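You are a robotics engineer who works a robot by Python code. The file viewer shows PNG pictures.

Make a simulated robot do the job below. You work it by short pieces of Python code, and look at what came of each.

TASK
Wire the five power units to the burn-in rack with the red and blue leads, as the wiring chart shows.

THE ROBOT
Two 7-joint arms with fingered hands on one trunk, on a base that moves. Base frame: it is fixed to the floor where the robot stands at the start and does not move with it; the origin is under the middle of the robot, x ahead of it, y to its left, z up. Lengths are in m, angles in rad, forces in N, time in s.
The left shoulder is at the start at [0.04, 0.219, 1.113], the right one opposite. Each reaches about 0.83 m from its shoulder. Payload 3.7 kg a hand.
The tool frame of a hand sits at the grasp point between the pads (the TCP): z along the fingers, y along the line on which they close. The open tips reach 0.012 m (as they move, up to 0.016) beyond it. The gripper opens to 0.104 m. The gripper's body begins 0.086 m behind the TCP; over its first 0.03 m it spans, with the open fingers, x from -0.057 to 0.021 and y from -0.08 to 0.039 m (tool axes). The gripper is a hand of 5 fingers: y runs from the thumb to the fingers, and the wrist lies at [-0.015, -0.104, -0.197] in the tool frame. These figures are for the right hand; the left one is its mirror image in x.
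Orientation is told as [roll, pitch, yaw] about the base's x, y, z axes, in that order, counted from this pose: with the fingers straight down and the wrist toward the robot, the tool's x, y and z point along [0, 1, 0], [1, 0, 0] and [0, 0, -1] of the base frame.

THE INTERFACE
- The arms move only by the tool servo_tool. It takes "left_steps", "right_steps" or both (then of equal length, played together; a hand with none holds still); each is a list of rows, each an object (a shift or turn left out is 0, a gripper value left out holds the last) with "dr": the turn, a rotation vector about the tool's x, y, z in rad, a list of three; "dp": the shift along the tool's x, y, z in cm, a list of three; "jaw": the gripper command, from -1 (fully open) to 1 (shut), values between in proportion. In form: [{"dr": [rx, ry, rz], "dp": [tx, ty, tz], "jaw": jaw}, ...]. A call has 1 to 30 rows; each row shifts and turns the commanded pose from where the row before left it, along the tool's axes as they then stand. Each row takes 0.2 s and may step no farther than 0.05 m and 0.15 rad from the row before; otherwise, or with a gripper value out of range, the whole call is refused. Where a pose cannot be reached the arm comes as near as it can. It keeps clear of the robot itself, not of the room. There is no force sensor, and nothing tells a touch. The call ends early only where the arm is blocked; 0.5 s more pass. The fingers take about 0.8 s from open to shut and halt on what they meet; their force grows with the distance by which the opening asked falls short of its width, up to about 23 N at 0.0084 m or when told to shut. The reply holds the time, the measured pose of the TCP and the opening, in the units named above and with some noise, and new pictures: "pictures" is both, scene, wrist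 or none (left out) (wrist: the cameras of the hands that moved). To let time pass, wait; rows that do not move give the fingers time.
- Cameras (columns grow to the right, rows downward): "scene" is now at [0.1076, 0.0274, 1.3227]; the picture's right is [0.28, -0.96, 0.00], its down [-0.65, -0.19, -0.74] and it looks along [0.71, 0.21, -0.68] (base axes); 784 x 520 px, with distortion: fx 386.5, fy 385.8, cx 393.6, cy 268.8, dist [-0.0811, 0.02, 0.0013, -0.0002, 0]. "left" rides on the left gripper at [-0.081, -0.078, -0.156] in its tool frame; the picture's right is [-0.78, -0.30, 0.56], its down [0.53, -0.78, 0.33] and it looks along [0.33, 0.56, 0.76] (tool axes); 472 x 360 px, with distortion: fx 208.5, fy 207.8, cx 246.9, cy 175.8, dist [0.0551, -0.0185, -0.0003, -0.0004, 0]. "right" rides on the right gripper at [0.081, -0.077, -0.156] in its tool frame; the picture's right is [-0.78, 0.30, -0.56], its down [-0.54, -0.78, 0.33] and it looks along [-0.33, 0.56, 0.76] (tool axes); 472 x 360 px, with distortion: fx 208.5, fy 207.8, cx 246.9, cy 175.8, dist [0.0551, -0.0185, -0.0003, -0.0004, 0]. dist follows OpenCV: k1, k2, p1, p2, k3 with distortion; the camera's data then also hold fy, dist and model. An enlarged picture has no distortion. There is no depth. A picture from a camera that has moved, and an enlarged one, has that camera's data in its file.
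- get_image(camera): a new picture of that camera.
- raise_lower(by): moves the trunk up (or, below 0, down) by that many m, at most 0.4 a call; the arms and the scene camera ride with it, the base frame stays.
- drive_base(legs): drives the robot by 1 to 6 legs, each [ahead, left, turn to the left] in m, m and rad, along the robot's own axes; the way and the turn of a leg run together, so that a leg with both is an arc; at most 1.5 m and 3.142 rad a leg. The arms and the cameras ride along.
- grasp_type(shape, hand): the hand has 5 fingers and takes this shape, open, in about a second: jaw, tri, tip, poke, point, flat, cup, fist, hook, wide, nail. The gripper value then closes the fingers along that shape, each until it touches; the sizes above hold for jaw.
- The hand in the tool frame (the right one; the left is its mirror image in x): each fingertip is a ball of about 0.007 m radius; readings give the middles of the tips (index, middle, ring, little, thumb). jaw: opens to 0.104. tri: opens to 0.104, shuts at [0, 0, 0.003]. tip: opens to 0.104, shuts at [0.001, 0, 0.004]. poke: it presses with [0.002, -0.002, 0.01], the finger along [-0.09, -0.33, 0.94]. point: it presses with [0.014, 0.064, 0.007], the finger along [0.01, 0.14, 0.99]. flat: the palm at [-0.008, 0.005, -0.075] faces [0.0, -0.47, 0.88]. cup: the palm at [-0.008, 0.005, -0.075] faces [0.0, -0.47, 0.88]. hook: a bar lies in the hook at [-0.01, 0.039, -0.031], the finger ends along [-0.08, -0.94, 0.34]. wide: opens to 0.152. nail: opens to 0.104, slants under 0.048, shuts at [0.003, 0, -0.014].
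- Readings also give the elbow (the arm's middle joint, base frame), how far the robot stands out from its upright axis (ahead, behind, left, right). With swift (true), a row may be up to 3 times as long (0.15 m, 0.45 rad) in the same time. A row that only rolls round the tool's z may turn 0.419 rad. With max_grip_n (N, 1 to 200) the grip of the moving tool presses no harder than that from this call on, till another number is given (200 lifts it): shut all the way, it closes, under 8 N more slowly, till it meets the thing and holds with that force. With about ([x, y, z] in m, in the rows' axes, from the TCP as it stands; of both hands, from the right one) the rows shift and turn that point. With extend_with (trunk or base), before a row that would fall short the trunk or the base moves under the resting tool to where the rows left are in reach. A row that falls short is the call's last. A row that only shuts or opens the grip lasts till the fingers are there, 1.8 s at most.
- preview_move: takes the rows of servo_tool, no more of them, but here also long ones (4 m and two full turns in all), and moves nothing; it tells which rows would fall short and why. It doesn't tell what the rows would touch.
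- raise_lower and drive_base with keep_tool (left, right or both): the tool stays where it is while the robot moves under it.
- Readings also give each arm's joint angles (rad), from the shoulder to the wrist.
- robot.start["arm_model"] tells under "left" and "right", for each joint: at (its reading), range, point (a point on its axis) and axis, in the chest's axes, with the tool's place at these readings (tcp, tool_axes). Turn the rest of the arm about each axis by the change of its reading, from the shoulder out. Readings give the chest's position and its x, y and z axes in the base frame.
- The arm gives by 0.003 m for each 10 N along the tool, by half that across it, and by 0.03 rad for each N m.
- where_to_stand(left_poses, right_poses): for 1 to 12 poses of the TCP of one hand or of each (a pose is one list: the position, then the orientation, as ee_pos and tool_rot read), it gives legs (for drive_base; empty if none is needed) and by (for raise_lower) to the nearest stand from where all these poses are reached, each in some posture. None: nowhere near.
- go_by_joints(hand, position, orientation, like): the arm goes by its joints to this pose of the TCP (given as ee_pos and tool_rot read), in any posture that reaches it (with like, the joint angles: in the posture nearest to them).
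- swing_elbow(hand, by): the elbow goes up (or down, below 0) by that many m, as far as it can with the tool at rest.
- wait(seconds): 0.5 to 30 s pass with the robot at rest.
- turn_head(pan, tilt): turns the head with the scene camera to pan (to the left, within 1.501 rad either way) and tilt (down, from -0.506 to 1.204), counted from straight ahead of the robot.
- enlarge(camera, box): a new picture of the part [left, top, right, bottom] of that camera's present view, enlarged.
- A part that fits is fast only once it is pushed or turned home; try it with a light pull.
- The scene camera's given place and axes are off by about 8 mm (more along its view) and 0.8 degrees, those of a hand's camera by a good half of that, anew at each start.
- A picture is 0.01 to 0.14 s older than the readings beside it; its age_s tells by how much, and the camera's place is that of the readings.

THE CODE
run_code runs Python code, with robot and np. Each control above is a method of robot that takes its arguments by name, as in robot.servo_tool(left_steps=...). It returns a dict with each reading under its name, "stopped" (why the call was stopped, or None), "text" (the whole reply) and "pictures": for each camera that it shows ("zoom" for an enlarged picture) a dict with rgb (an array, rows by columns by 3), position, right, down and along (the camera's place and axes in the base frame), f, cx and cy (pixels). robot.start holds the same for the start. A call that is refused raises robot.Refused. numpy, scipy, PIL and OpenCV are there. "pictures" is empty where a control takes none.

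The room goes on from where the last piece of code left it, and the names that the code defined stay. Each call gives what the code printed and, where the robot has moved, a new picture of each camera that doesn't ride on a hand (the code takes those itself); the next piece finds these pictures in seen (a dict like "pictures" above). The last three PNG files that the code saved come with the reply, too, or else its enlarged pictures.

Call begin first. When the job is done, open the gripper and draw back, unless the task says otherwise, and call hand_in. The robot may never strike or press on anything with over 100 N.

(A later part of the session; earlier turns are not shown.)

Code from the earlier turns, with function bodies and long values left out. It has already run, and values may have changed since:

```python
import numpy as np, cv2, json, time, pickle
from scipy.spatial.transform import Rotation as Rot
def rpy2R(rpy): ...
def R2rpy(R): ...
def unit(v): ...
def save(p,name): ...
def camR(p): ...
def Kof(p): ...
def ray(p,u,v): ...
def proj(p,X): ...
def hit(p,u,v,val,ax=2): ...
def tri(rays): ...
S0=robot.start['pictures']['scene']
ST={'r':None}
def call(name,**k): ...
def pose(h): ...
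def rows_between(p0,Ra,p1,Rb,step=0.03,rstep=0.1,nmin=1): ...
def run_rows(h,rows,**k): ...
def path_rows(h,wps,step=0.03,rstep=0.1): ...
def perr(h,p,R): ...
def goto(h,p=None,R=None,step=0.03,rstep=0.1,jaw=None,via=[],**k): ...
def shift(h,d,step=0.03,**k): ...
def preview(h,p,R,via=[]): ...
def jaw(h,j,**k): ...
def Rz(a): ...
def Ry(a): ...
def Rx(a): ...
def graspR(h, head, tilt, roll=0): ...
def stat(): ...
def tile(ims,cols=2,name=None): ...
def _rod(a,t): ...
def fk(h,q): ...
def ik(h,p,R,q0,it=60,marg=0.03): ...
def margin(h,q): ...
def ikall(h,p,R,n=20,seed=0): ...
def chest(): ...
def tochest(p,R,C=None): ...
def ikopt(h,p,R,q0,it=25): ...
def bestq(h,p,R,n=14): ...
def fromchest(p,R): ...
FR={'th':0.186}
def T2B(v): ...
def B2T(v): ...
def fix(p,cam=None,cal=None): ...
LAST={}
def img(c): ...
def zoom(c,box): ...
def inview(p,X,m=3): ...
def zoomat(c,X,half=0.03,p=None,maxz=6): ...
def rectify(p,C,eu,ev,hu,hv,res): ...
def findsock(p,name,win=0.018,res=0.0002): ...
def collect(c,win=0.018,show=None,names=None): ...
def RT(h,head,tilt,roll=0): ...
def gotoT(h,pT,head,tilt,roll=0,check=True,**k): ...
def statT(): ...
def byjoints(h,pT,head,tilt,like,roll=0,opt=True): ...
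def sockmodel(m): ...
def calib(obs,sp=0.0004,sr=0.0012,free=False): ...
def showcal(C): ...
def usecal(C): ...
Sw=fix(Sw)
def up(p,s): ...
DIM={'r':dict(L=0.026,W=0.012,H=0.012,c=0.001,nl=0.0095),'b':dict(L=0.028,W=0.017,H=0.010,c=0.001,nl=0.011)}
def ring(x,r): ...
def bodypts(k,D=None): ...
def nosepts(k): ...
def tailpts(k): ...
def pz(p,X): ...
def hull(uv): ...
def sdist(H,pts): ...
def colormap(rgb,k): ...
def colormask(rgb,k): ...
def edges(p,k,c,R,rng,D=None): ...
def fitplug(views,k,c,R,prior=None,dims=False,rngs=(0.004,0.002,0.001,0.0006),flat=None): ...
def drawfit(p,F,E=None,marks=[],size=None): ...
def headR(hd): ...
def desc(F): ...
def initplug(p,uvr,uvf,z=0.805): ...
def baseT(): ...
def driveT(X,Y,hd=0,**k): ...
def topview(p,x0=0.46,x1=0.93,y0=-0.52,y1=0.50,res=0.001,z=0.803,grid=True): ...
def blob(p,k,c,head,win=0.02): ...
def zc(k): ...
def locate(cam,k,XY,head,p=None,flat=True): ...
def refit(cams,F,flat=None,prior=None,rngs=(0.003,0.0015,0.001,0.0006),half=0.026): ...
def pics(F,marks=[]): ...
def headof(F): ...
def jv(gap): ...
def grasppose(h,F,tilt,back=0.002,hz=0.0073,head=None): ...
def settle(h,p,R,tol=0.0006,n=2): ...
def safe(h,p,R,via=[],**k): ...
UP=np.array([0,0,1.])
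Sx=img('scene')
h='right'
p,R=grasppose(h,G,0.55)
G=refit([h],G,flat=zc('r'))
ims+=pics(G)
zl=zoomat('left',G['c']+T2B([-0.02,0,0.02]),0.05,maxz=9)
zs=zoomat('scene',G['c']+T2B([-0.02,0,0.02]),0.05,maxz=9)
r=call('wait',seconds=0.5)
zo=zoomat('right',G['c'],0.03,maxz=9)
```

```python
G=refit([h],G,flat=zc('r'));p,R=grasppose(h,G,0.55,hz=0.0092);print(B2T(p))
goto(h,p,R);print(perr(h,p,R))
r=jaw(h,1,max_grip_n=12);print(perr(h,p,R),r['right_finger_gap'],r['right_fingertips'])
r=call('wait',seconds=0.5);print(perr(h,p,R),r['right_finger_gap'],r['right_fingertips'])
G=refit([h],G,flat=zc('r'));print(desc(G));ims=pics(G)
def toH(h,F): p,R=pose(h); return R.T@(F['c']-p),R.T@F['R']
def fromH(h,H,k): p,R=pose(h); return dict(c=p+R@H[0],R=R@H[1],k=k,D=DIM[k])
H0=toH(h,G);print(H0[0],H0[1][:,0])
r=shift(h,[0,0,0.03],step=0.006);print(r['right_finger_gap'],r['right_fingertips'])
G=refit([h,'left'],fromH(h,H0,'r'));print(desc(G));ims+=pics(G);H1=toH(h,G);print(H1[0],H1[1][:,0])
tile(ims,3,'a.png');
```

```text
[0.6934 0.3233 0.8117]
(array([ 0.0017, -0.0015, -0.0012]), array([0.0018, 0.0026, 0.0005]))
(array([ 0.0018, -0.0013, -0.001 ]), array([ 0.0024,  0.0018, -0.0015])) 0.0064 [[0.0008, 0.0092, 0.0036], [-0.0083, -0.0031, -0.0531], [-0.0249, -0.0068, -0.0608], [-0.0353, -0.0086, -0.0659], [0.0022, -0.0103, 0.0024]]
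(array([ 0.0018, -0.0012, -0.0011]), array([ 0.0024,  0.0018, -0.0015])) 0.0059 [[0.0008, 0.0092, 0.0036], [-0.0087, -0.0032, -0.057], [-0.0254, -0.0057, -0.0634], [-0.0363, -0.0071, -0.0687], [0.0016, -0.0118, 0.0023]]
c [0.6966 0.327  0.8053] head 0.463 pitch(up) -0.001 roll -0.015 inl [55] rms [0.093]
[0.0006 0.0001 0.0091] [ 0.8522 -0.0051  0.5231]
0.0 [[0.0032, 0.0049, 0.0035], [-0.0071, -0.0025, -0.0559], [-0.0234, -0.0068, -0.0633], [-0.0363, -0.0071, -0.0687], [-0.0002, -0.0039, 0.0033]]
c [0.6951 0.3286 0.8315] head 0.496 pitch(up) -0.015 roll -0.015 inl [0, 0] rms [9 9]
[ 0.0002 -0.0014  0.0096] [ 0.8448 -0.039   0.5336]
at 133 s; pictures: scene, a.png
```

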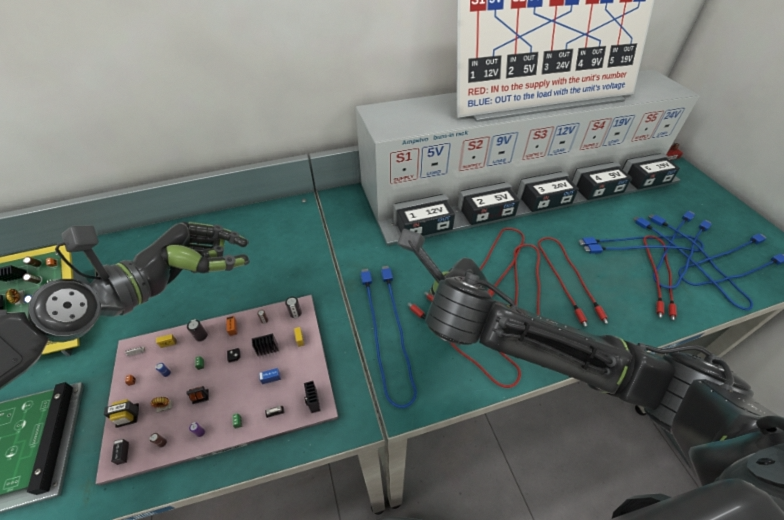

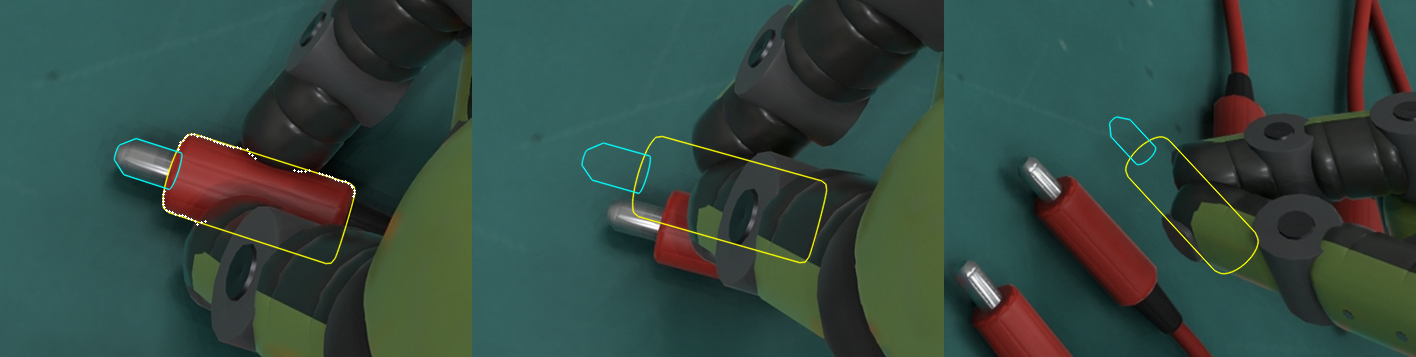

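```python
jaw(h,jv(0.018))
def probe(h,XY,hd,tilt,z0=0.818,n=11,roll=0):
    gotoT(h,[*XY,z0+0.02],hd,tilt,roll);gotoT(h,[*XY,z0],hd,tilt,roll,step=0.01);zs=[pose(h)[0][2]]
    for i in range(n):
        shift(h,[0,0,-0.001]);zs.append(pose(h)[0][2])
        if zs[-1]-(zs[0]-0.001*(i+1))>0.0028: break
    tips=ST['r'][h+'_fingertips'];pp,RR=pose(h);tz=[(pp+RR@np.array(t))[2] for t in (tips[0],tips[4])]
    print(tilt,np.round((np.array(zs)-0.8)*1000,1),'tips z',np.round((np.array(tz)-.8)*1000,1))
    shift(h,[0,0,0.025])
for tl in [0.55,0.3,0.0]:
    probe(h,(0.78,0.30),0.3,tl)
```

```text
!! goto err right [-0.0009 -0.0032 -0.0014] [-0.0003 -0.0036 -0.0029]
0.55 [16.9 15.5 16.1 15.4 14.3 14.2 12.6 13.1] tips z [ 9.6 11.2]
0.3 [19.6 17.3 16.9 14.9 13.6 13.6 13.4 13.  10.6 12.3 12.6] tips z [ 8.5 10.8]
0.0 [15.1 15.4 14.3 13.5 13.  13.1] tips z [8.8 9.9]
at 155 s; pictures: scene
```

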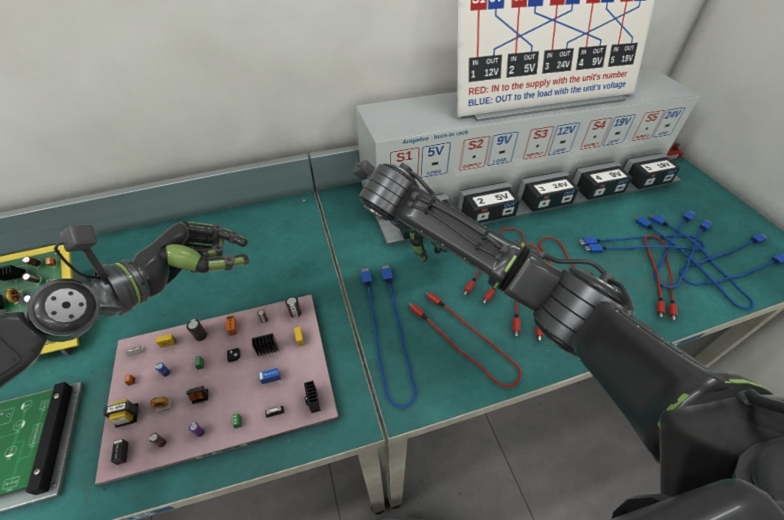

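```python
gotoT(h,[0.70,0.33,0.95],0.6,0.3)
gotoT('left',[0.66,0.62,1.12],-1.0,1.45,0.0)
call('turn_head',pan=0.2,tilt=0.6)
ims=[]
for sh,g in [('tip',0.012),('nail',0.022),('nail',0.008)]:
    call('grasp_type',shape=sh,hand='left');jaw('left',jv(g));r=call('wait',seconds=0.5);print(r['left_fingertips'],r['left_finger_gap'])
    pl,Rl=pose('left');z=zoomat('scene',pl-Rl[:,2]*0.015,0.04,maxz=9);ims.append(cv2.resize(z['rgb'],(537,357)))
    ims.append(zoomat('left',pl-Rl[:,2]*0.01,0.03,maxz=9))
tile(ims,2,'a.png');
```

```text
PREVIEW left [0.66, 0.62, 1.12] -1.0 left hand would fall short: row 3 (row 3: joint 3, 4, 5 at its end (1 is at the shoulder); short by 0.012 m and 0.035 rad; the last pose is in reach with the trunk moved by 0.05 m; with extend_with the robot looks for a place from which the rows are in reach)
[[-0.0007, 0.0137, 0.0041], [0.0091, -0.0041, -0.0472], [0.0252, -0.007, -0.0551], [0.0369, -0.0079, -0.0621], [0.0002, -0.0142, 0.0031]] 0.0124
[[-0.002, 0.0185, -0.0143], [0.0094, -0.004, -0.0469], [0.0247, -0.0069, -0.0559], [0.0373, -0.0081, -0.0615], [-0.002, -0.0186, -0.0147]] 0.0217
[[-0.0035, 0.0108, -0.0145], [0.0094, -0.004, -0.0469], [0.0254, -0.0066, -0.0546], [0.0357, -0.0073, -0.0627], [-0.0017, -0.0123, -0.0154]] 0.0078
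at 169 s; pictures: scene, a.png
```

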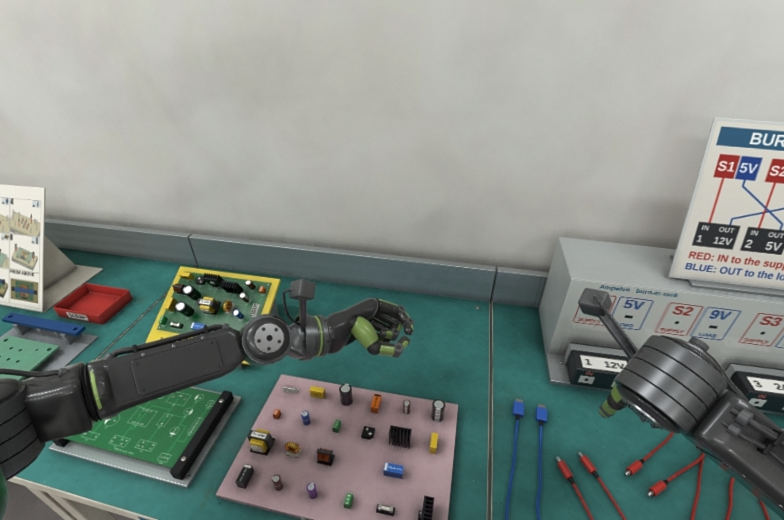

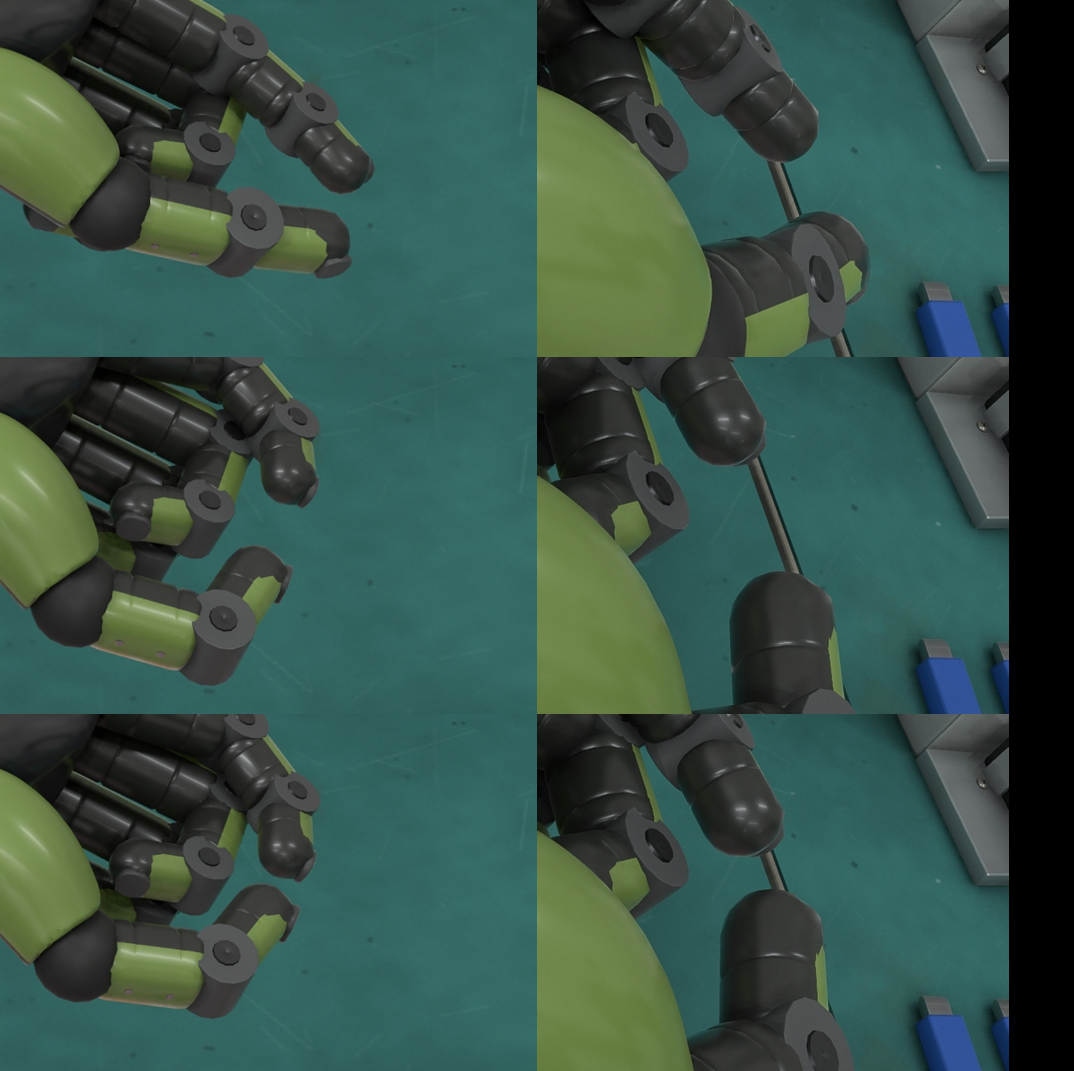

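```python
print('chart corners')
Sx=fix(Sx);S0f=fix(S0,'scene')
print(B2T(tri([ray(S0f,349,110),ray(Sx,457,117),])[0]),B2T(tri([ray(S0f,548,119),ray(Sx,633,101),ray(Sw,269,184)])[0]))
print('rack top',B2T(hit(Sx,366,133,0.9256*np.cos(FR['th'])-0.4*np.sin(FR['th']),0)))
def hitX(p,u,v,X):
    o,d=ray(p,u,v);o=B2T(o);d=B2T(d);return o+d*(X-o[0])/d[0]
print(hitX(Sx,366,133,0.9256),hitX(S0f,272,118,0.9256))
gotoT('left',[0.62,0.85,1.10],-1.2,0.6)
call('grasp_type',shape='nail',hand='right');jaw(h,jv(0.022))
def probe(h,XY,hd,tilt,z0=0.818,n=11,roll=0,dz=0.0015):
    gotoT(h,[*XY,z0+0.02],hd,tilt,roll);gotoT(h,[*XY,z0],hd,tilt,roll,step=0.01);zs=[pose(h)[0][2]]
    for i in range(n):
        shift(h,[0,0,-dz]);zs.append(pose(h)[0][2])
        if zs[-1]-(zs[0]-dz*(i+1))>0.003: break
    tips=ST['r'][h+'_fingertips'];pp,RR=pose(h);tz=[(pp+RR@np.array(t))[2] for t in (tips[0],tips[4])]
    print(tilt,roll,np.round((np.array(zs)-0.8)*1000,1),'tips z',np.round((np.array(tz)-.8)*1000,1))
    shift(h,[0,0,0.025])
for tl in [0.0,0.2,0.35,0.5]:
    probe(h,(0.78,0.30),0.3,tl,z0=0.803+0.01*tl,n=10)
call('turn_head',pan=-0.3,tilt=0.7);Sy=img('scene')
```

```text
chart corners
[0.9567 0.1905 1.0071] [ 0.9489 -0.2378  1.0035]
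rack top [0.9219 0.3811 1.0225]
[0.9256 0.3803 1.0204] [0.9256 0.3589 0.9972]
!! goto err right [-0.0008 -0.0027 -0.0011] [-0.0035 -0.0019 -0.0059]
0.0 0 [ 2.1  1.2 -0.9 -2.7 -4.4 -6.2 -6.3 -6.7 -6.8] tips z [7.5 7.9]
0.2 0 [ 4.9  3.6  2.1  0.8 -1.  -3.4 -3.3 -5.4 -7.4 -7.5 -8. ] tips z [5.8 7.9]
0.35 0 [ 6.   4.4  2.9  1.2 -0.3 -1.  -2.1 -3.4 -6.8 -7.3 -6.5] tips z [7.3 8.3]
0.5 0 [ 8.8  6.8  5.4  3.6  2.8  0.4  0.7 -2.6 -3.3 -3.8 -5.4] tips z [7.9 8.4]
at 208 s; pictures: scene
```

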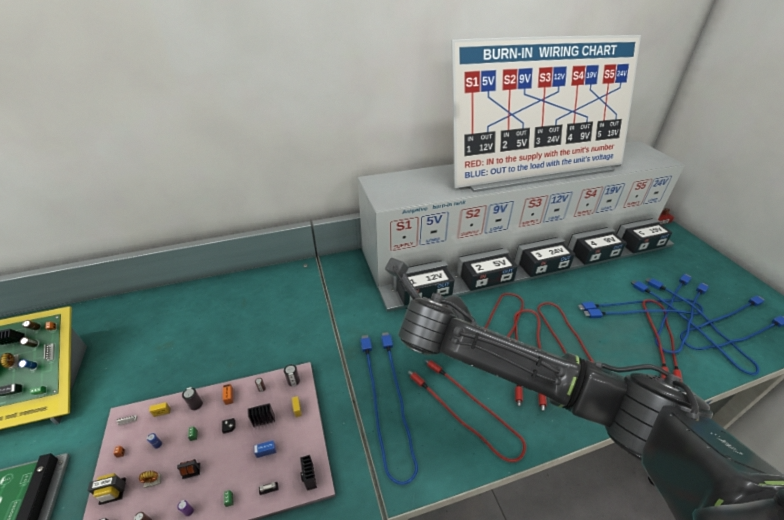

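```python
def hitY(p,u,v,Y):
    o,d=ray(p,u,v);o=B2T(o);d=B2T(d);return o+d*(Y-o[1])/d[1]
print('chart',hitY(Sy,454,187,0.19),hitY(Sy,453,39,0.19),'rack top',hitX(Sy,376,209,0.9256))
def grasppose(h,F,tilt,back=0.002,hz=0.0075,head=None):
    hd=headof(F) if head is None else head;R=RT(h,hd,tilt);f=headR(hd)[:,0]
    b=F['c']-f*back;b[2]=0.8+hz
    return b-R@np.array([0.002 if h=='right' else -0.002,0,-0.0145]),R
F=locate('scene','r',(0.696,0.326),0.44);print(desc(F))
p,R=grasppose(h,F,0.45)
safe(h,p+UP*0.014,R,via=[(p+UP*0.04,R)],step=0.02)
G=refit([h],F,flat=zc('r'));print(desc(G));ims=pics(G)
p,R=grasppose(h,G,0.45)
goto(h,p+UP*0.004,R,step=0.005);print(perr(h,p+UP*0.004,R))
goto(h,p,R,step=0.003);print(perr(h,p,R))
G=refit([h],G,flat=zc('r'));print(desc(G));ims+=pics(G)
r=jaw(h,1,max_grip_n=5);print(perr(h,p,R),r['right_finger_gap'],r['right_fingertips'])
r=call('wait',seconds=0.7);print(perr(h,p,R),r['right_finger_gap'],r['right_fingertips'])
G=refit([h],G);print(desc(G));ims+=pics(G)
H0=toH(h,G);print(H0[0],H0[1][:,0])
tile(ims,3,'a.png');
```

```text
chart [0.9617 0.19   1.0052] [1.0241 0.19   1.2675] rack top [0.9256 0.3644 1.0053]
c [0.6947 0.3246 0.8053] head 0.522 pitch(up) -0.005 roll -0.045 inl [118] rms [0.08]
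c [0.6946 0.3242 0.8053] head 0.520 pitch(up) 0.002 roll -0.054 inl [87] rms [0.079]
!! goto err right [ 0.0011  0.0003 -0.0029] [-0.0062  0.0026 -0.0031]
(array([ 0.0011,  0.0003, -0.0029]), array([-0.0062,  0.0026, -0.0031]))
!! goto err right [ 0.0013 -0.0009 -0.0069] [-0.0093 -0.0014  0.0009]
(array([ 0.0013, -0.0009, -0.0069]), array([-0.0093, -0.0014,  0.0009]))
c [0.6948 0.3245 0.8053] head 0.515 pitch(up) 0.000 roll -0.061 inl [105] rms [0.095]
(array([-0.0009,  0.0027, -0.0049]), array([-0.0003, -0.0042,  0.0009])) 0.0056 [[0.0046, 0.0093, -0.013], [-0.0085, -0.0043, -0.0515], [-0.025, -0.0068, -0.0591], [-0.0366, -0.0074, -0.0647], [0.0046, -0.0128, -0.0152]]
(array([-0.0008,  0.0028, -0.0048]), array([-0.001 , -0.0035,  0.0039])) 0.0051 [[0.0046, 0.0093, -0.013], [-0.009, -0.0035, -0.0567], [-0.0247, -0.0063, -0.0632], [-0.0355, -0.0053, -0.0694], [0.0046, -0.0128, -0.0152]]
c [0.6953 0.325  0.803 ] head 0.499 pitch(up) -0.006 roll -0.064 inl [74] rms [0.097]
[ 0.0017 -0.003  -0.0043] [0.8987 0.0171 0.4381]
at 214 s; pictures: scene, a.png
```

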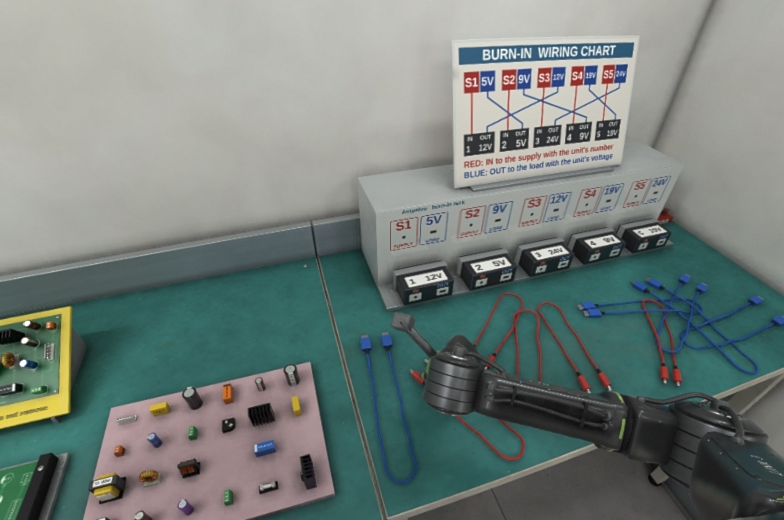

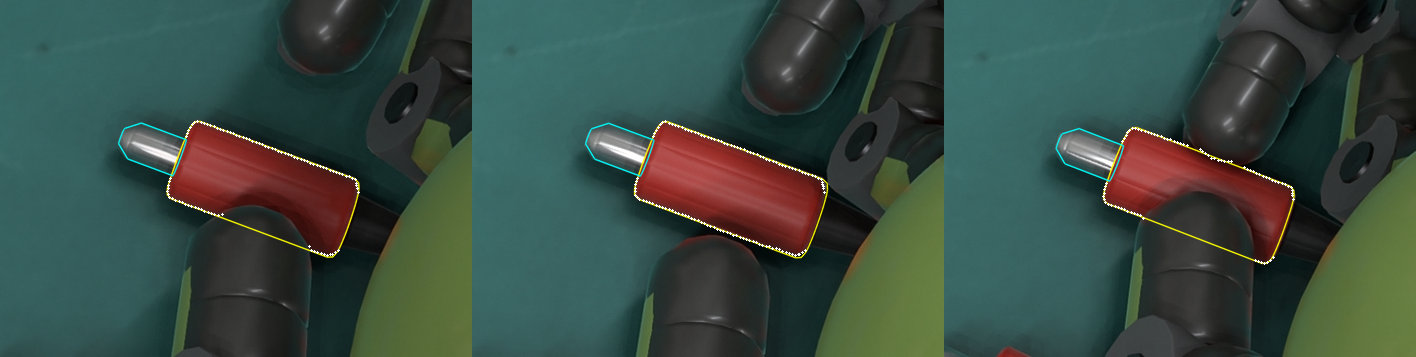

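```python
jaw(h,jv(0.022)); shift(h,[0,0,0.06],step=0.015)
lib9 = r'''
CMD={}
def sync(h=None):
    for x in([h] if h else ['left','right']): CMD[x]=pose(x)
def call(name,**k):
    r=getattr(robot,name)(**k)
    if 'left_ee_pos' in r: ST['r']=r
    if r.get('stopped'): print('!! STOPPED',name,r['stopped'])
    if name=='servo_tool':
        for h in('left','right'):
            if h+'_steps' in k:
                p,R=CMD[h]
                for row in k[h+'_steps']:
                    p=p+R@np.array(row.get('dp',[0,0,0]))/100;R=R@Rot.from_rotvec(row.get('dr',[0,0,0])).as_matrix()
                CMD[h]=(p,R)
                if r.get('stopped') or 'short' in r['text']: print('!!',[l for l in r['text'].split('\n') if 'short' in l or 'block' in l]); sync(h)
    elif name in('drive_base','raise_lower'): sync()
    elif name=='go_by_joints': CMD[k['hand']]=(np.array(k['position']),rpy2R(k['orientation']))
    return r
def path_rows(h,wps,step=0.03,rstep=0.1):
    p,R=CMD[h]; rows=[]
    for q,Q in wps:
        q=p if q is None else np.array(q,float); Q=R if Q is None else Q
        rows+=rows_between(p,R,q,Q,step,rstep); p,R=q,Q
    return rows,p,R
def shift(h,d,step=0.03,**k):
    p,R=CMD[h]; return run_rows(h,rows_between(p,R,p+np.array(d,float),R,step),**k)
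def lag(h):
    e,er=perr(h,*CMD[h]); return np.r_[B2T(e),B2T(er)].round(4)*1000
def resync(h,w=0.5):
    e,er=perr(h,*CMD[h]);p,R=CMD[h];CMD[h]=(p-w*e,Rot.from_rotvec(-w*er).as_matrix()@R)
'''
open('lib9.py','w').write(lib9); exec(lib9)
call('wait',seconds=0.5);sync()
for tl in [0.0,0.15,0.3,0.45]:
    r=gotoT(h,[0.74,0.27,0.92],0,tl);b=r['robot x, y, heading'];d=Rz(-b[2])@(pose(h)[0]-[b[0],b[1],0])
    print(tl,'ahead of TCP',r['stands out'][0]-d[0],'ahead of pinch',r['stands out'][0]-d[0]+0.0145*np.sin(tl),lag(h))
# left hand shown side-on to the scene camera
call('turn_head',pan=0.5,tilt=0.45);Sy=img('scene');o=Sy['position']
P=T2B([0.66,0.80,1.19]);d=unit(P-o);zt=unit(np.cross(d,UP));xt=np.cross(d,zt);Rl=np.c_[xt,d,zt]
print(preview('left',P,Rl)['text'])
```

```text
0.0 ahead of TCP 0.03881386772855122 ahead of pinch 0.03881386772855122 [-2.4  0.7 -0.6  3.   1.   1.1]
0.15 ahead of TCP 0.01640994983722832 ahead of pinch 0.01857680275809551 [-1.8  0.1 -1.2 -0.   3.  -1.9]
0.3 ahead of TCP 0.012563427422349727 ahead of pinch 0.01684847041893915 [-1.7  0.4 -0.9 -4.  -1.  -0.9]
0.45 ahead of TCP 0.01182151899083328 ahead of pinch 0.018128519235446117 [-1.4  0.1 -1.2 -3.   7.  -0.8]
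every row is in reach
left fingertips at the last pose, as now bent (base frame): [[0.495, 0.929, 1.188], [0.459, 0.94, 1.184], [0.446, 0.939, 1.171], [0.436, 0.94, 1.162], [0.479, 0.916, 1.198]]
at 224 s; pictures: scene
```

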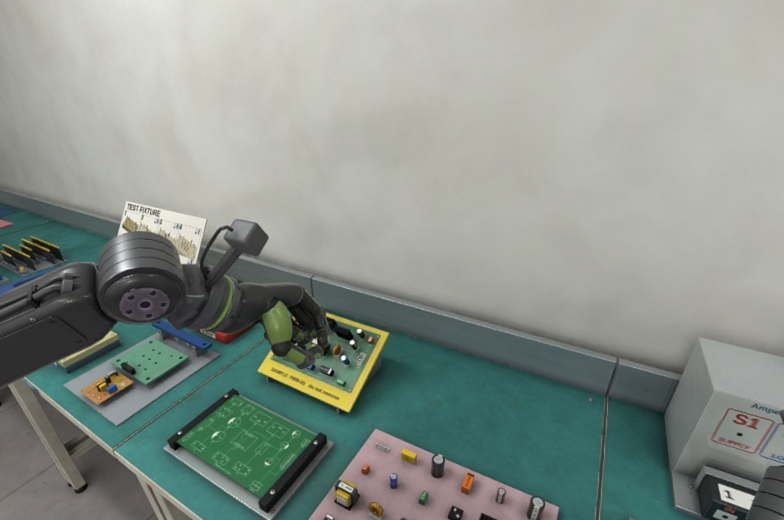

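```python
goto('left',P,Rl);call('wait',seconds=0.5)
def toolview(cam,h,eu,ev,C,hu,hv,res,lab):
    p,R=pose(h);z=zoomat(cam,p+R@np.array(C),max(hu,hv)*1.1,maxz=9)
    eu=np.array(eu,float);ev=np.array(ev,float)
    im,X=rectify(z,p+R@np.array(C),R@eu,R@ev,hu,hv,res);im=im.copy()
    st=0.01 if res<0.0003 else 0.02;cu=np.array(C)@eu;cv=np.array(C)@ev
    for a in np.arange(np.ceil((cu-hu)/st),(cu+hu)/st)*st:
        u=int(round((a-cu+hu)/res));cv2.putText(im,'%d'%round(a*1000*eu.sum()),(u-8,10),0,0.35,(255,255,0),1)
        for b in np.arange(np.ceil((cv-hv)/st),(cv+hv)/st)*st:
            v=int(round((b-cv+hv)/res));cv2.circle(im,(u,v),1,(255,255,0),-1);cv2.putText(im,'%d'%round(b*1000*ev.sum()),(0,v+4),0,0.35,(255,255,0),1)
    cv2.putText(im,lab,(30,30),0,0.5,(255,255,255),1)
    return im
ims=[]
for sh in['nail','tip']:
    call('grasp_type',shape=sh,hand='left');jaw('left',jv(0.010));call('wait',seconds=0.7)
    ims.append(toolview('scene','left',[-1,0,0],[0,0,1],[0.015,0.01,-0.025],0.05,0.045,0.0002,sh+' x-z at y=10'))
ims.append(toolview('scene','left',[-1,0,0],[0,0,1],[-0.04,-0.085,-0.16],0.1,0.09,0.0004,'camera x-z at y=-85'))
tile(ims,3,'a.png');
```

```text
at 235 s; pictures: scene, a.png
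```

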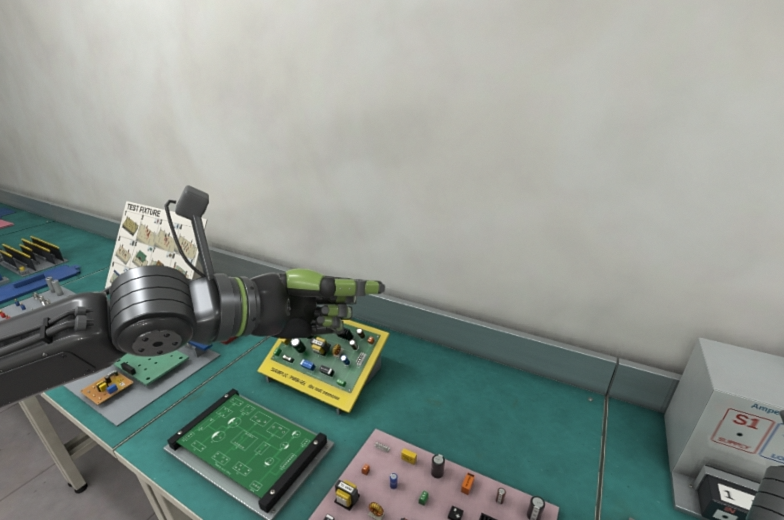

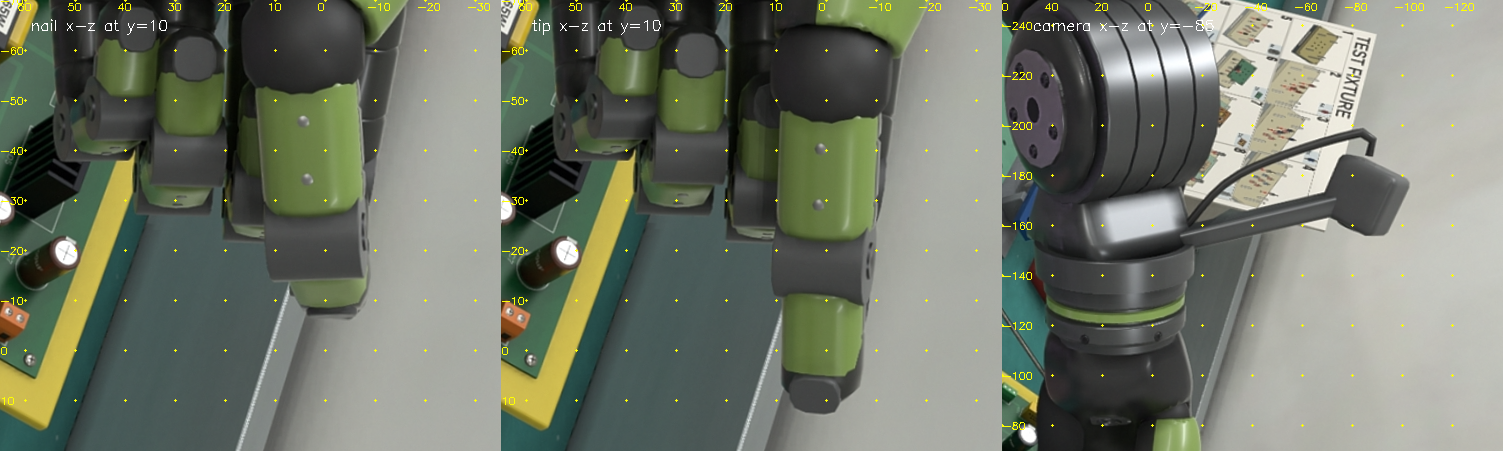

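```python
call('grasp_type',shape='nail',hand='left');jaw('left',jv(0.020))
P2=T2B([0.66,0.78,1.10]);d=unit(P2-o);zt=unit(np.cross(d,UP));yt=np.cross(zt,d);Rl2=np.c_[d,yt,zt]
safe('left',P2,Rl2);call('wait',seconds=0.5)
ims=[]
for sh,g in[('nail',0.020),('nail',0.009),('tip',0.02)]:
    call('grasp_type',shape=sh,hand='left');jaw('left',jv(g));call('wait',seconds=0.7)
    ims.append(toolview('scene','left',[0,1,0],[0,0,1],[0.0,0.0,-0.025],0.06,0.045,0.0002,sh+' y-z at x=0'))
tile(ims,3,'a.png');
```

```text
Traceback (most recent call last):
  File "code36", line 4, in <module>
    safe('left',P2,Rl2);call('wait',seconds=0.5)
    ~~~~^^^^^^^^^^^^^^^
RuntimeError: PREVIEW left hand would fall short: row 3, 4, 5, 6 (row 3: joint 3, 7 at its end (1 is at the shoulder); short by 0.008 m and 0.122 rad; another posture of the arm reaches the last pose; with extend_with the robot looks for a place from which the rows are in reach)
at 239 s; pictures: scene
```

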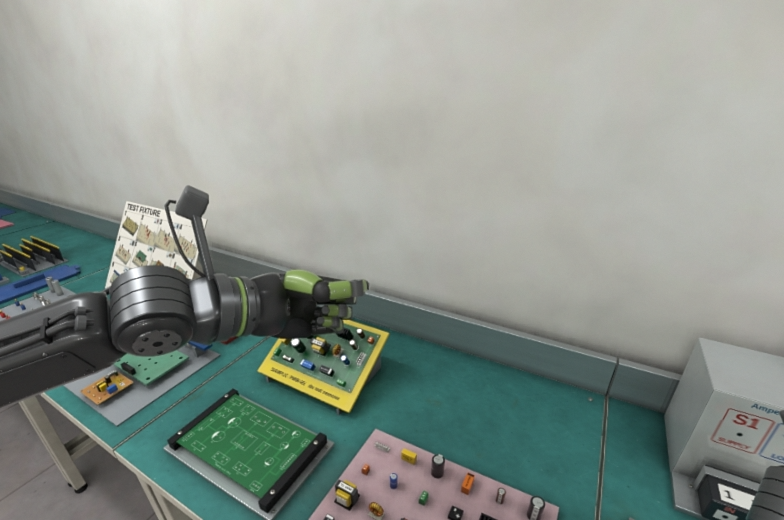

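```python
ok=False
for P2 in [T2B([0.66,0.68,1.02]),T2B([0.66,0.78,1.10])]:
  for a in [0.4,0.8,1.2,1.6,-0.4]:
    d=unit(P2-o);zt=unit(np.cross(d,UP));yt=np.cross(zt,d);Rl2=np.c_[d,yt,zt]@Rx(-a)
    t=preview('left',P2,Rl2)['text'];print(a,B2T(Rl2[:,2]),t[:60])
    if t.startswith('every') and (P2+Rl2@[0.015,-0.104,-0.197])[2]>0.98: ok=True;break
  if ok: break
if ok:
  goto('left',P2,Rl2);call('wait',seconds=0.5);call('turn_head',pan=0.4,tilt=0.65)
  ims=[]
  for sh,g in[('nail',0.020),('nail',0.009),('tip',0.02)]:
    call('grasp_type',shape=sh,hand='left');jaw('left',jv(g));call('wait',seconds=0.7)
    ims.append(toolview('scene','left',[0,1,0],[0,0,1],[0.0,0.0,-0.025],0.06,0.045,0.0002,sh+' y-z at x=0'))
  tile(ims,3,'a.png');
```

```text
0.4 [ 0.5124 -0.8185  0.2598] left hand would fall short: row 2, 3, 4, 5 (row 2: joint 3, 
0.8 [ 0.6925 -0.5399  0.4785] left hand would fall short: row 1, 2, 3, 4, 5, 6 (row 1: joi
1.2 [ 0.7632 -0.1761  0.6217] left hand would fall short: row 1, 2, 3, 4, 5, 6 (row 1: joi
1.6 [0.7134 0.2155 0.6668] left hand would fall short: row 1, 2, 3, 4, 5, 6, 7 (row 1: 
-0.4 [-0.0492 -0.9644 -0.2598] left hand would fall short: row 3, 4, 5, 6 (row 3: joint 3, 
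0.4 [ 0.6612 -0.6858  0.3042] left hand would fall short: row 3, 4, 5, 6 (row 3: joint 3, 
0.8 [ 0.7306 -0.3901  0.5604] left hand would fall short: row 2, 3, 4, 5, 6, 7 (row 2: joi
1.2 [ 0.6847 -0.0328  0.7281] left hand would fall short: row 2, 3, 4, 5, 6, 7 (row 2: joi
1.6 [0.5307 0.3296 0.7808] left hand would fall short: row 2, 3, 4, 5, 6, 7, 8 (row 2: 
-0.4 [ 0.2366 -0.9228 -0.3042] every row is in reach
left fingertips at the last pose, as n
at 256 s; pictures: scene, a.png
```

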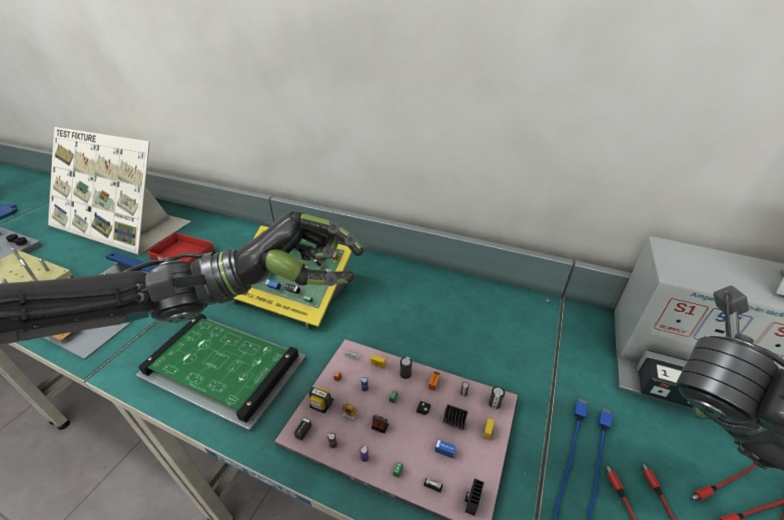

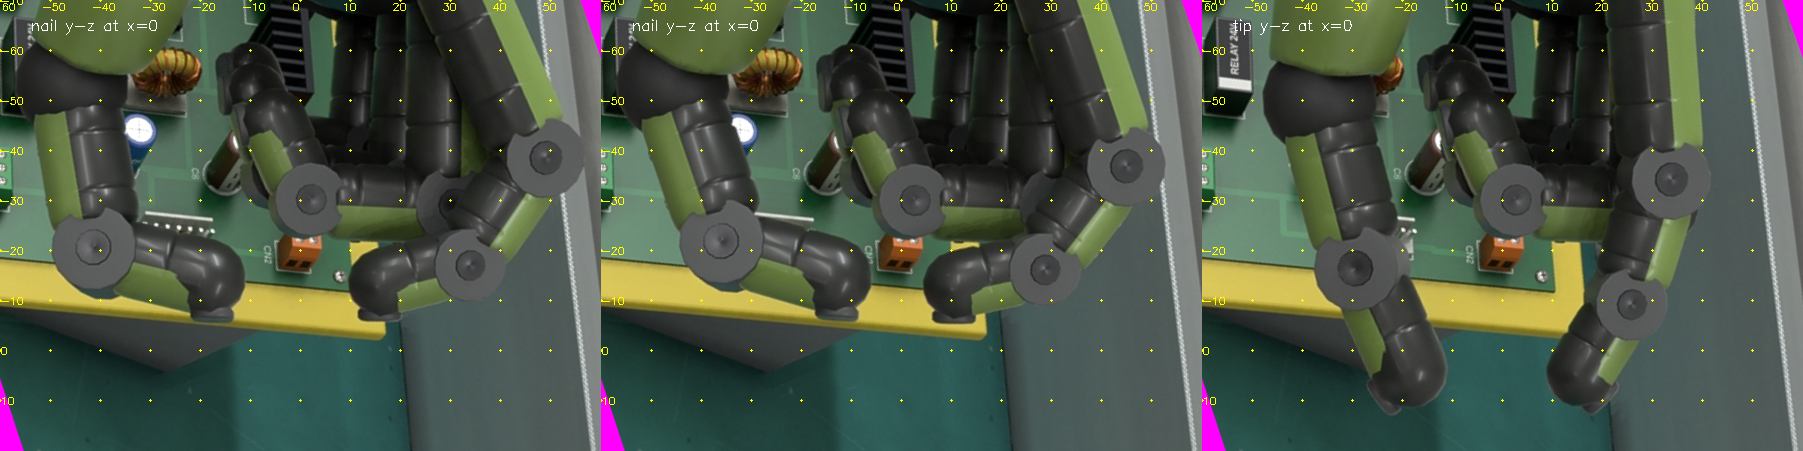

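```python
gotoT('left',[0.62,0.85,1.10],-1.2,0.6)
call('turn_head',pan=-0.3,tilt=0.8)
call('grasp_type',shape='tip',hand='right');jaw(h,jv(0.020))
resync(h,0.8)
def grasppose(h,F,tilt,back=0.002,hz=0.009,head=None,roll=0):
    hd=headof(F) if head is None else head;R=RT(h,hd,tilt,roll);f=headR(hd)[:,0]
    b=F['c']-f*back;b[2]=0.8+hz
    return b-R@np.array([0.0,0,0.0038]),R
def offs(h,F):
    H=toH(h,F);ax=H[1][:,0];tp=np.array(ST['r'][h+'_fingertips'])[[0,4]];upv=unit(np.cross(ax,[0,1,0]));upv*=-np.sign(upv[2])
    return 'plug in tool %s axis %s; tips along/side/up %s gap %s'%((H[0]*1000).round(1),ax.round(3),(np.array([[(t-H[0])@ax,(t-H[0])[1],(t-H[0])@upv] for t in tp])*1000).round(1).tolist(),ST['r'][h+'_finger_gap'])
F=locate('scene','r',(0.696,0.326),0.44);print(desc(F))
p,R=grasppose(h,F,0.55)
safe(h,p+UP*0.012,R,via=[(p+UP*0.04,R)],step=0.02);print(lag(h));resync(h,0.5)
G=refit([h],F,flat=zc('r'));print(desc(G));ims=[]
p,R=grasppose(h,G,0.55)
goto(h,p+UP*0.002,R,step=0.005);print(lag(h))
goto(h,p-UP*0.002,R,step=0.002);print(lag(h),B2T(pose(h)[0]))
G=refit([h],G,flat=zc('r'));print(desc(G),offs(h,G));ims+=pics(G)
r=jaw(h,1,max_grip_n=5);print(lag(h),r['right_finger_gap'],r['time_s'])
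for i in range(2):
    r=call('wait',seconds=0.7);G=refit([h],G,flat=zc('r'));print(lag(h),desc(G),offs(h,G));ims+=pics(G)
tile(ims,3,'a.png');
```

```text
c [0.6958 0.3234 0.8053] head 0.488 pitch(up) -0.004 roll -0.010 inl [114] rms [0.078]
[ 0.3  1.6  0.7  1.7  3.2 -1.5]
c [0.6957 0.3235 0.8054] head 0.490 pitch(up) -0.000 roll -0.016 inl [77] rms [0.051]
[-0.8 -0.  -1.4  1.7  3.2 -0.3]
!! goto err right [ 0.0008 -0.0019 -0.0032] [-0.0002  0.005  -0.0003]
[ 0.4 -2.  -3.2  0.8  4.9 -0.3] [0.6917 0.3236 0.8134]
c [0.696  0.3241 0.8053] head 0.486 pitch(up) -0.001 roll -0.016 inl [114] rms [0.092] plug in tool [-0.8  1.6  9. ] axis [0.85  0.003 0.527]; tips along/side/up [[-1.8, 15.7, 5.0], [-2.0, -19.3, 5.4]] gap 0.0206
[-0.4 -2.3 -2.4  2.5  5.9 -2.3] 0.0083 268.1
[-0.7 -2.1 -2.1  0.3  5.8 -1.3] c [0.6962 0.3247 0.8054] head 0.523 pitch(up) -0.000 roll -0.017 inl [24] rms [0.123] plug in tool [-0.7  0.7  7.7] axis [ 0.849 -0.032  0.527]; tips along/side/up [[-0.6, 6.5, 4.4], [-1.5, -14.6, 5.8]] gap 0.0083
[-0.7 -2.  -2.1  0.3  5.8 -1.3] c [0.6963 0.3245 0.8054] head 0.499 pitch(up) -0.000 roll -0.018 inl [26] rms [0.13] plug in tool [-0.7  0.8  7.7] axis [ 0.85  -0.008  0.527]; tips along/side/up [[-0.5, 6.4, 4.4], [-1.9, -14.7, 5.8]] gap 0.0084
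at 270 s; pictures: scene, a.png
```

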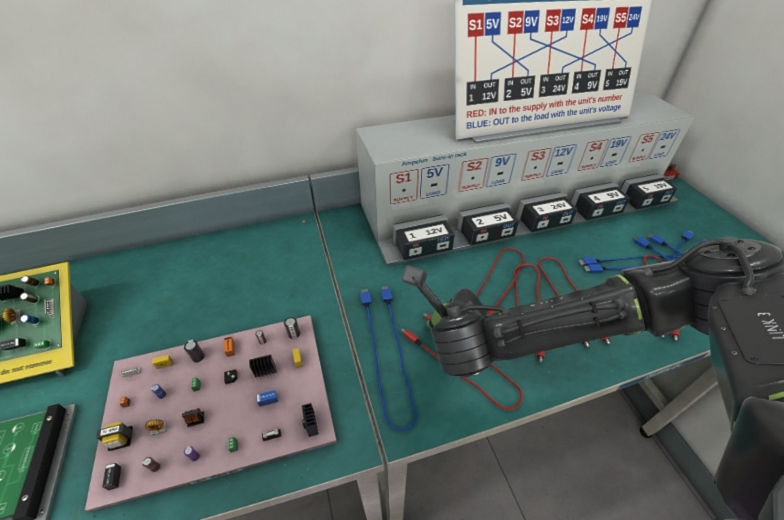

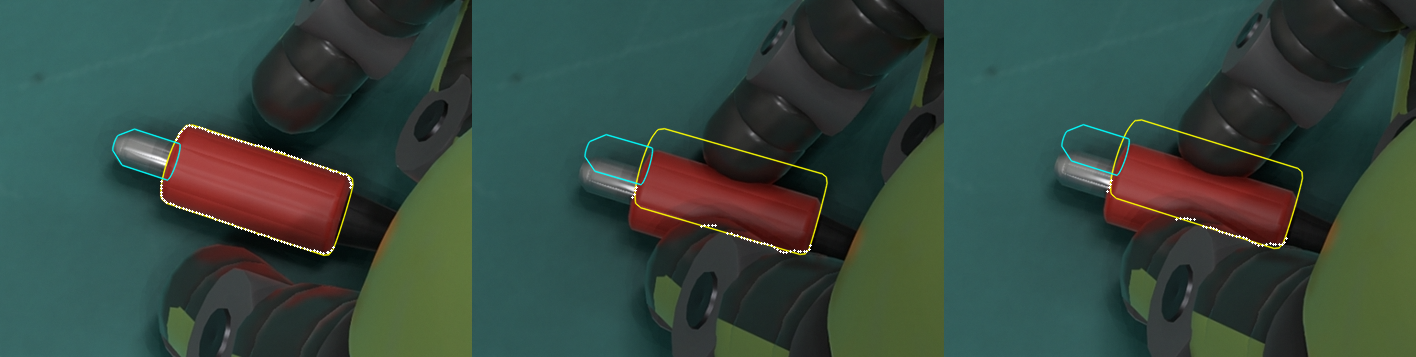

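```python
ims=[]
for dz in [0.004,0.008,0.02]:
    r=shift(h,[0,0,dz],step=0.004);print(r['right_finger_gap'],r['right_fingertips'][0],r['right_fingertips'][4],lag(h))
    ims.append(zoomat(h,pose(h)[0]+pose(h)[1]@[0.003,0,0.008],0.026,maxz=9))
tile(ims,3,'a.png');
```

```text
0.0072 [0.0011, 0.0072, 0.0025] [0.0005, -0.0105, 0.0021] [-0.1  0.5  0.3  3.1  2.8  0.7]
0.0 [0.0003, 0.0053, 0.0039] [0.0004, -0.0084, 0.0038] [ 0.5 -1.1 -1.2  2.1  4.5  0.7]
0.0 [0.0029, 0.0022, 0.0048] [0.0, -0.0074, 0.0026] [-0.5 -0.2 -0.7  3.1  2.8  0.7]
at 273 s; pictures: scene, a.png
```

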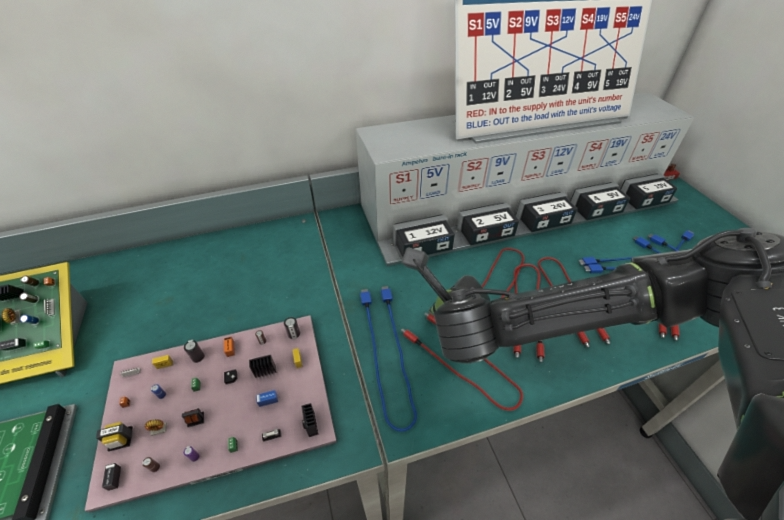

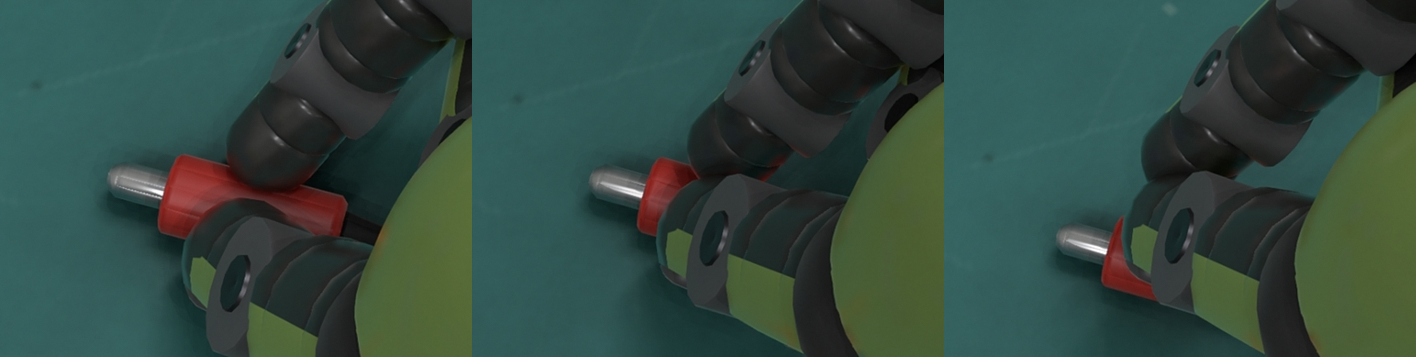

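```python
jaw(h,jv(0.020));shift(h,[0,0,0.05])
F=locate('scene','r',(0.696,0.326),0.44);print(desc(F))
p,R=grasppose(h,F,0.4,back=0.004,hz=0.0105)
safe(h,p+UP*0.012,R,via=[(p+UP*0.04,R)],step=0.02)
G=refit([h],F,flat=zc('r'));print(desc(G))
p,R=grasppose(h,G,0.4,back=0.004,hz=0.0105)
goto(h,p,R,step=0.004);print(lag(h))
r=jaw(h,1,max_grip_n=3);print(r['right_finger_gap'])
q=T2B([0.765,0.31,p[2]]);safe(h,q,Rz(-0.25)@R,step=0.008);print(ST['r']['right_finger_gap'],lag(h))
ims=[zoomat(h,pose(h)[0]+pose(h)[1]@[0.003,0,0.008],0.026,maxz=9)]
jaw(h,jv(0.020));shift(h,[0,0,0.04]);ims.append(img(h));tile(ims,2,'a.png');
```

```text
c [0.6944 0.3241 0.8053] head 0.537 pitch(up) -0.004 roll -0.009 inl [114] rms [0.081]
c [0.694  0.3241 0.8053] head 0.527 pitch(up) -0.001 roll -0.023 inl [88] rms [0.077]
[-0.5 -2.  -0.2 -5.8  0.  -9.4]
0.0047
0.0035 [ 0.7 -0.8 -1.1 -4.5 -2.3 -4.4]
at 284 s; pictures: scene, a.png
```

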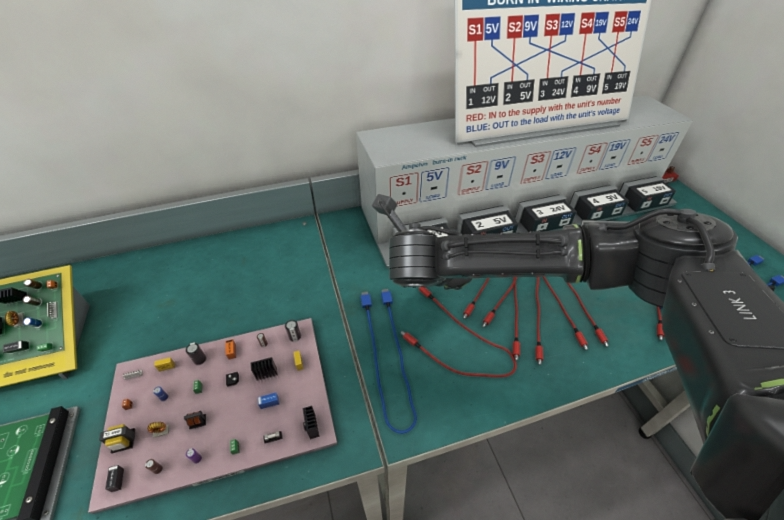

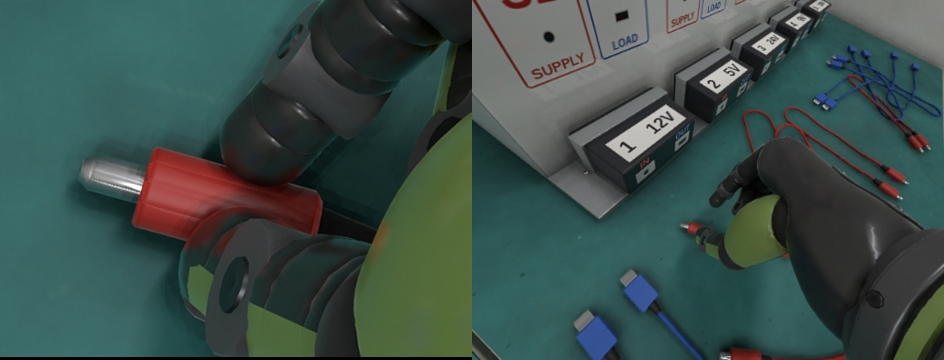

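```python
call('grasp_type',shape='nail',hand='right');jaw(h,jv(0.022));call('wait',seconds=0.5)
def nailpose(h,F,tilt,back=0.002,hz=0.0085,head=None,roll=0):
    hd=headof(F) if head is None else head;R=RT(h,hd,tilt,roll);f=headR(hd)[:,0]
    b=F['c']-f*back;b[2]=0.8+hz
    return b-R@np.array([0.002 if h=='right' else -0.002,0,-0.0145]),R
F=locate('scene','r',(0.768,0.31),0.3);print(desc(F))
p,R=nailpose(h,F,0.25)
safe(h,p+UP*0.014,R,via=[(p+UP*0.04,R)],step=0.02)
G=refit([h],F,flat=zc('r'));print(desc(G));ims=[]
p,R=nailpose(h,G,0.25)
goto(h,p+UP*0.004,R,step=0.005);print(lag(h))
goto(h,p-UP*0.001,R,step=0.003);print(lag(h))
G=refit([h],G,flat=zc('r'));print(desc(G),offs(h,G));ims+=pics(G)
r=jaw(h,1,max_grip_n=5);print(lag(h),r['right_finger_gap'],r['time_s'])
r=call('wait',seconds=0.7);G=refit([h],G);print(lag(h),desc(G),offs(h,G));ims+=pics(G)
for dz in [0.008,0.016]:
    r=shift(h,[0,0,dz],step=0.008);print(r['right_finger_gap'],r['right_fingertips'][0],r['right_fingertips'][4],lag(h))
    ims.append(zoomat(h,pose(h)[0]+pose(h)[1]@[0.005,0,-0.01],0.026,maxz=9))
tile(ims,2,'a.png');
```

```text
c [0.7686 0.3138 0.8054] head 0.374 pitch(up) -0.004 roll -0.013 inl [94] rms [0.083]
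c [0.7685 0.3146 0.8052] head 0.371 pitch(up) -0.001 roll -0.012 inl [74] rms [0.123]
[ 0.1 -0.   0.9 -1.9 -0.7 -2.9]
[ 0.8 -0.4 -0.9 -1.9 -0.7 -2.9]
c [0.7685 0.3143 0.8053] head 0.388 pitch(up) -0.000 roll 0.002 inl [94] rms [0.074] plug in tool [  3.6   0.8 -10.8] axis [ 0.969 -0.014  0.248]; tips along/side/up [[-1.5, 17.8, 3.5], [-2.7, -19.9, 4.9]] gap 0.0232
[ 0.5 -0.5 -1.  -1.9 -0.7 -2.9] 0.0108 291.4
[ 0.6 -0.  -1.  -1.9 -0.7 -2.9] c [0.7662 0.3127 0.8017] head 0.222 pitch(up) 0.181 roll -0.019 inl [19] rms [0.12] plug in tool [ 0.   1.1 -8. ] axis [0.987 0.148 0.066]; tips along/side/up [[5.4, 8.1, 5.4], [-0.1, -14.5, 6.9]] gap 0.0066
0.0067 [0.0035, 0.0101, -0.0128] [0.0025, -0.0134, -0.0147] [ 1.  -2.  -0.  -4.7 -1.8 -3.9]
0.0067 [0.0035, 0.0101, -0.0128] [0.0025, -0.0134, -0.0147] [-0.3 -1.9  1.1 -3.4 -2.4 -3.9]
at 294 s; pictures: scene, a.png
```

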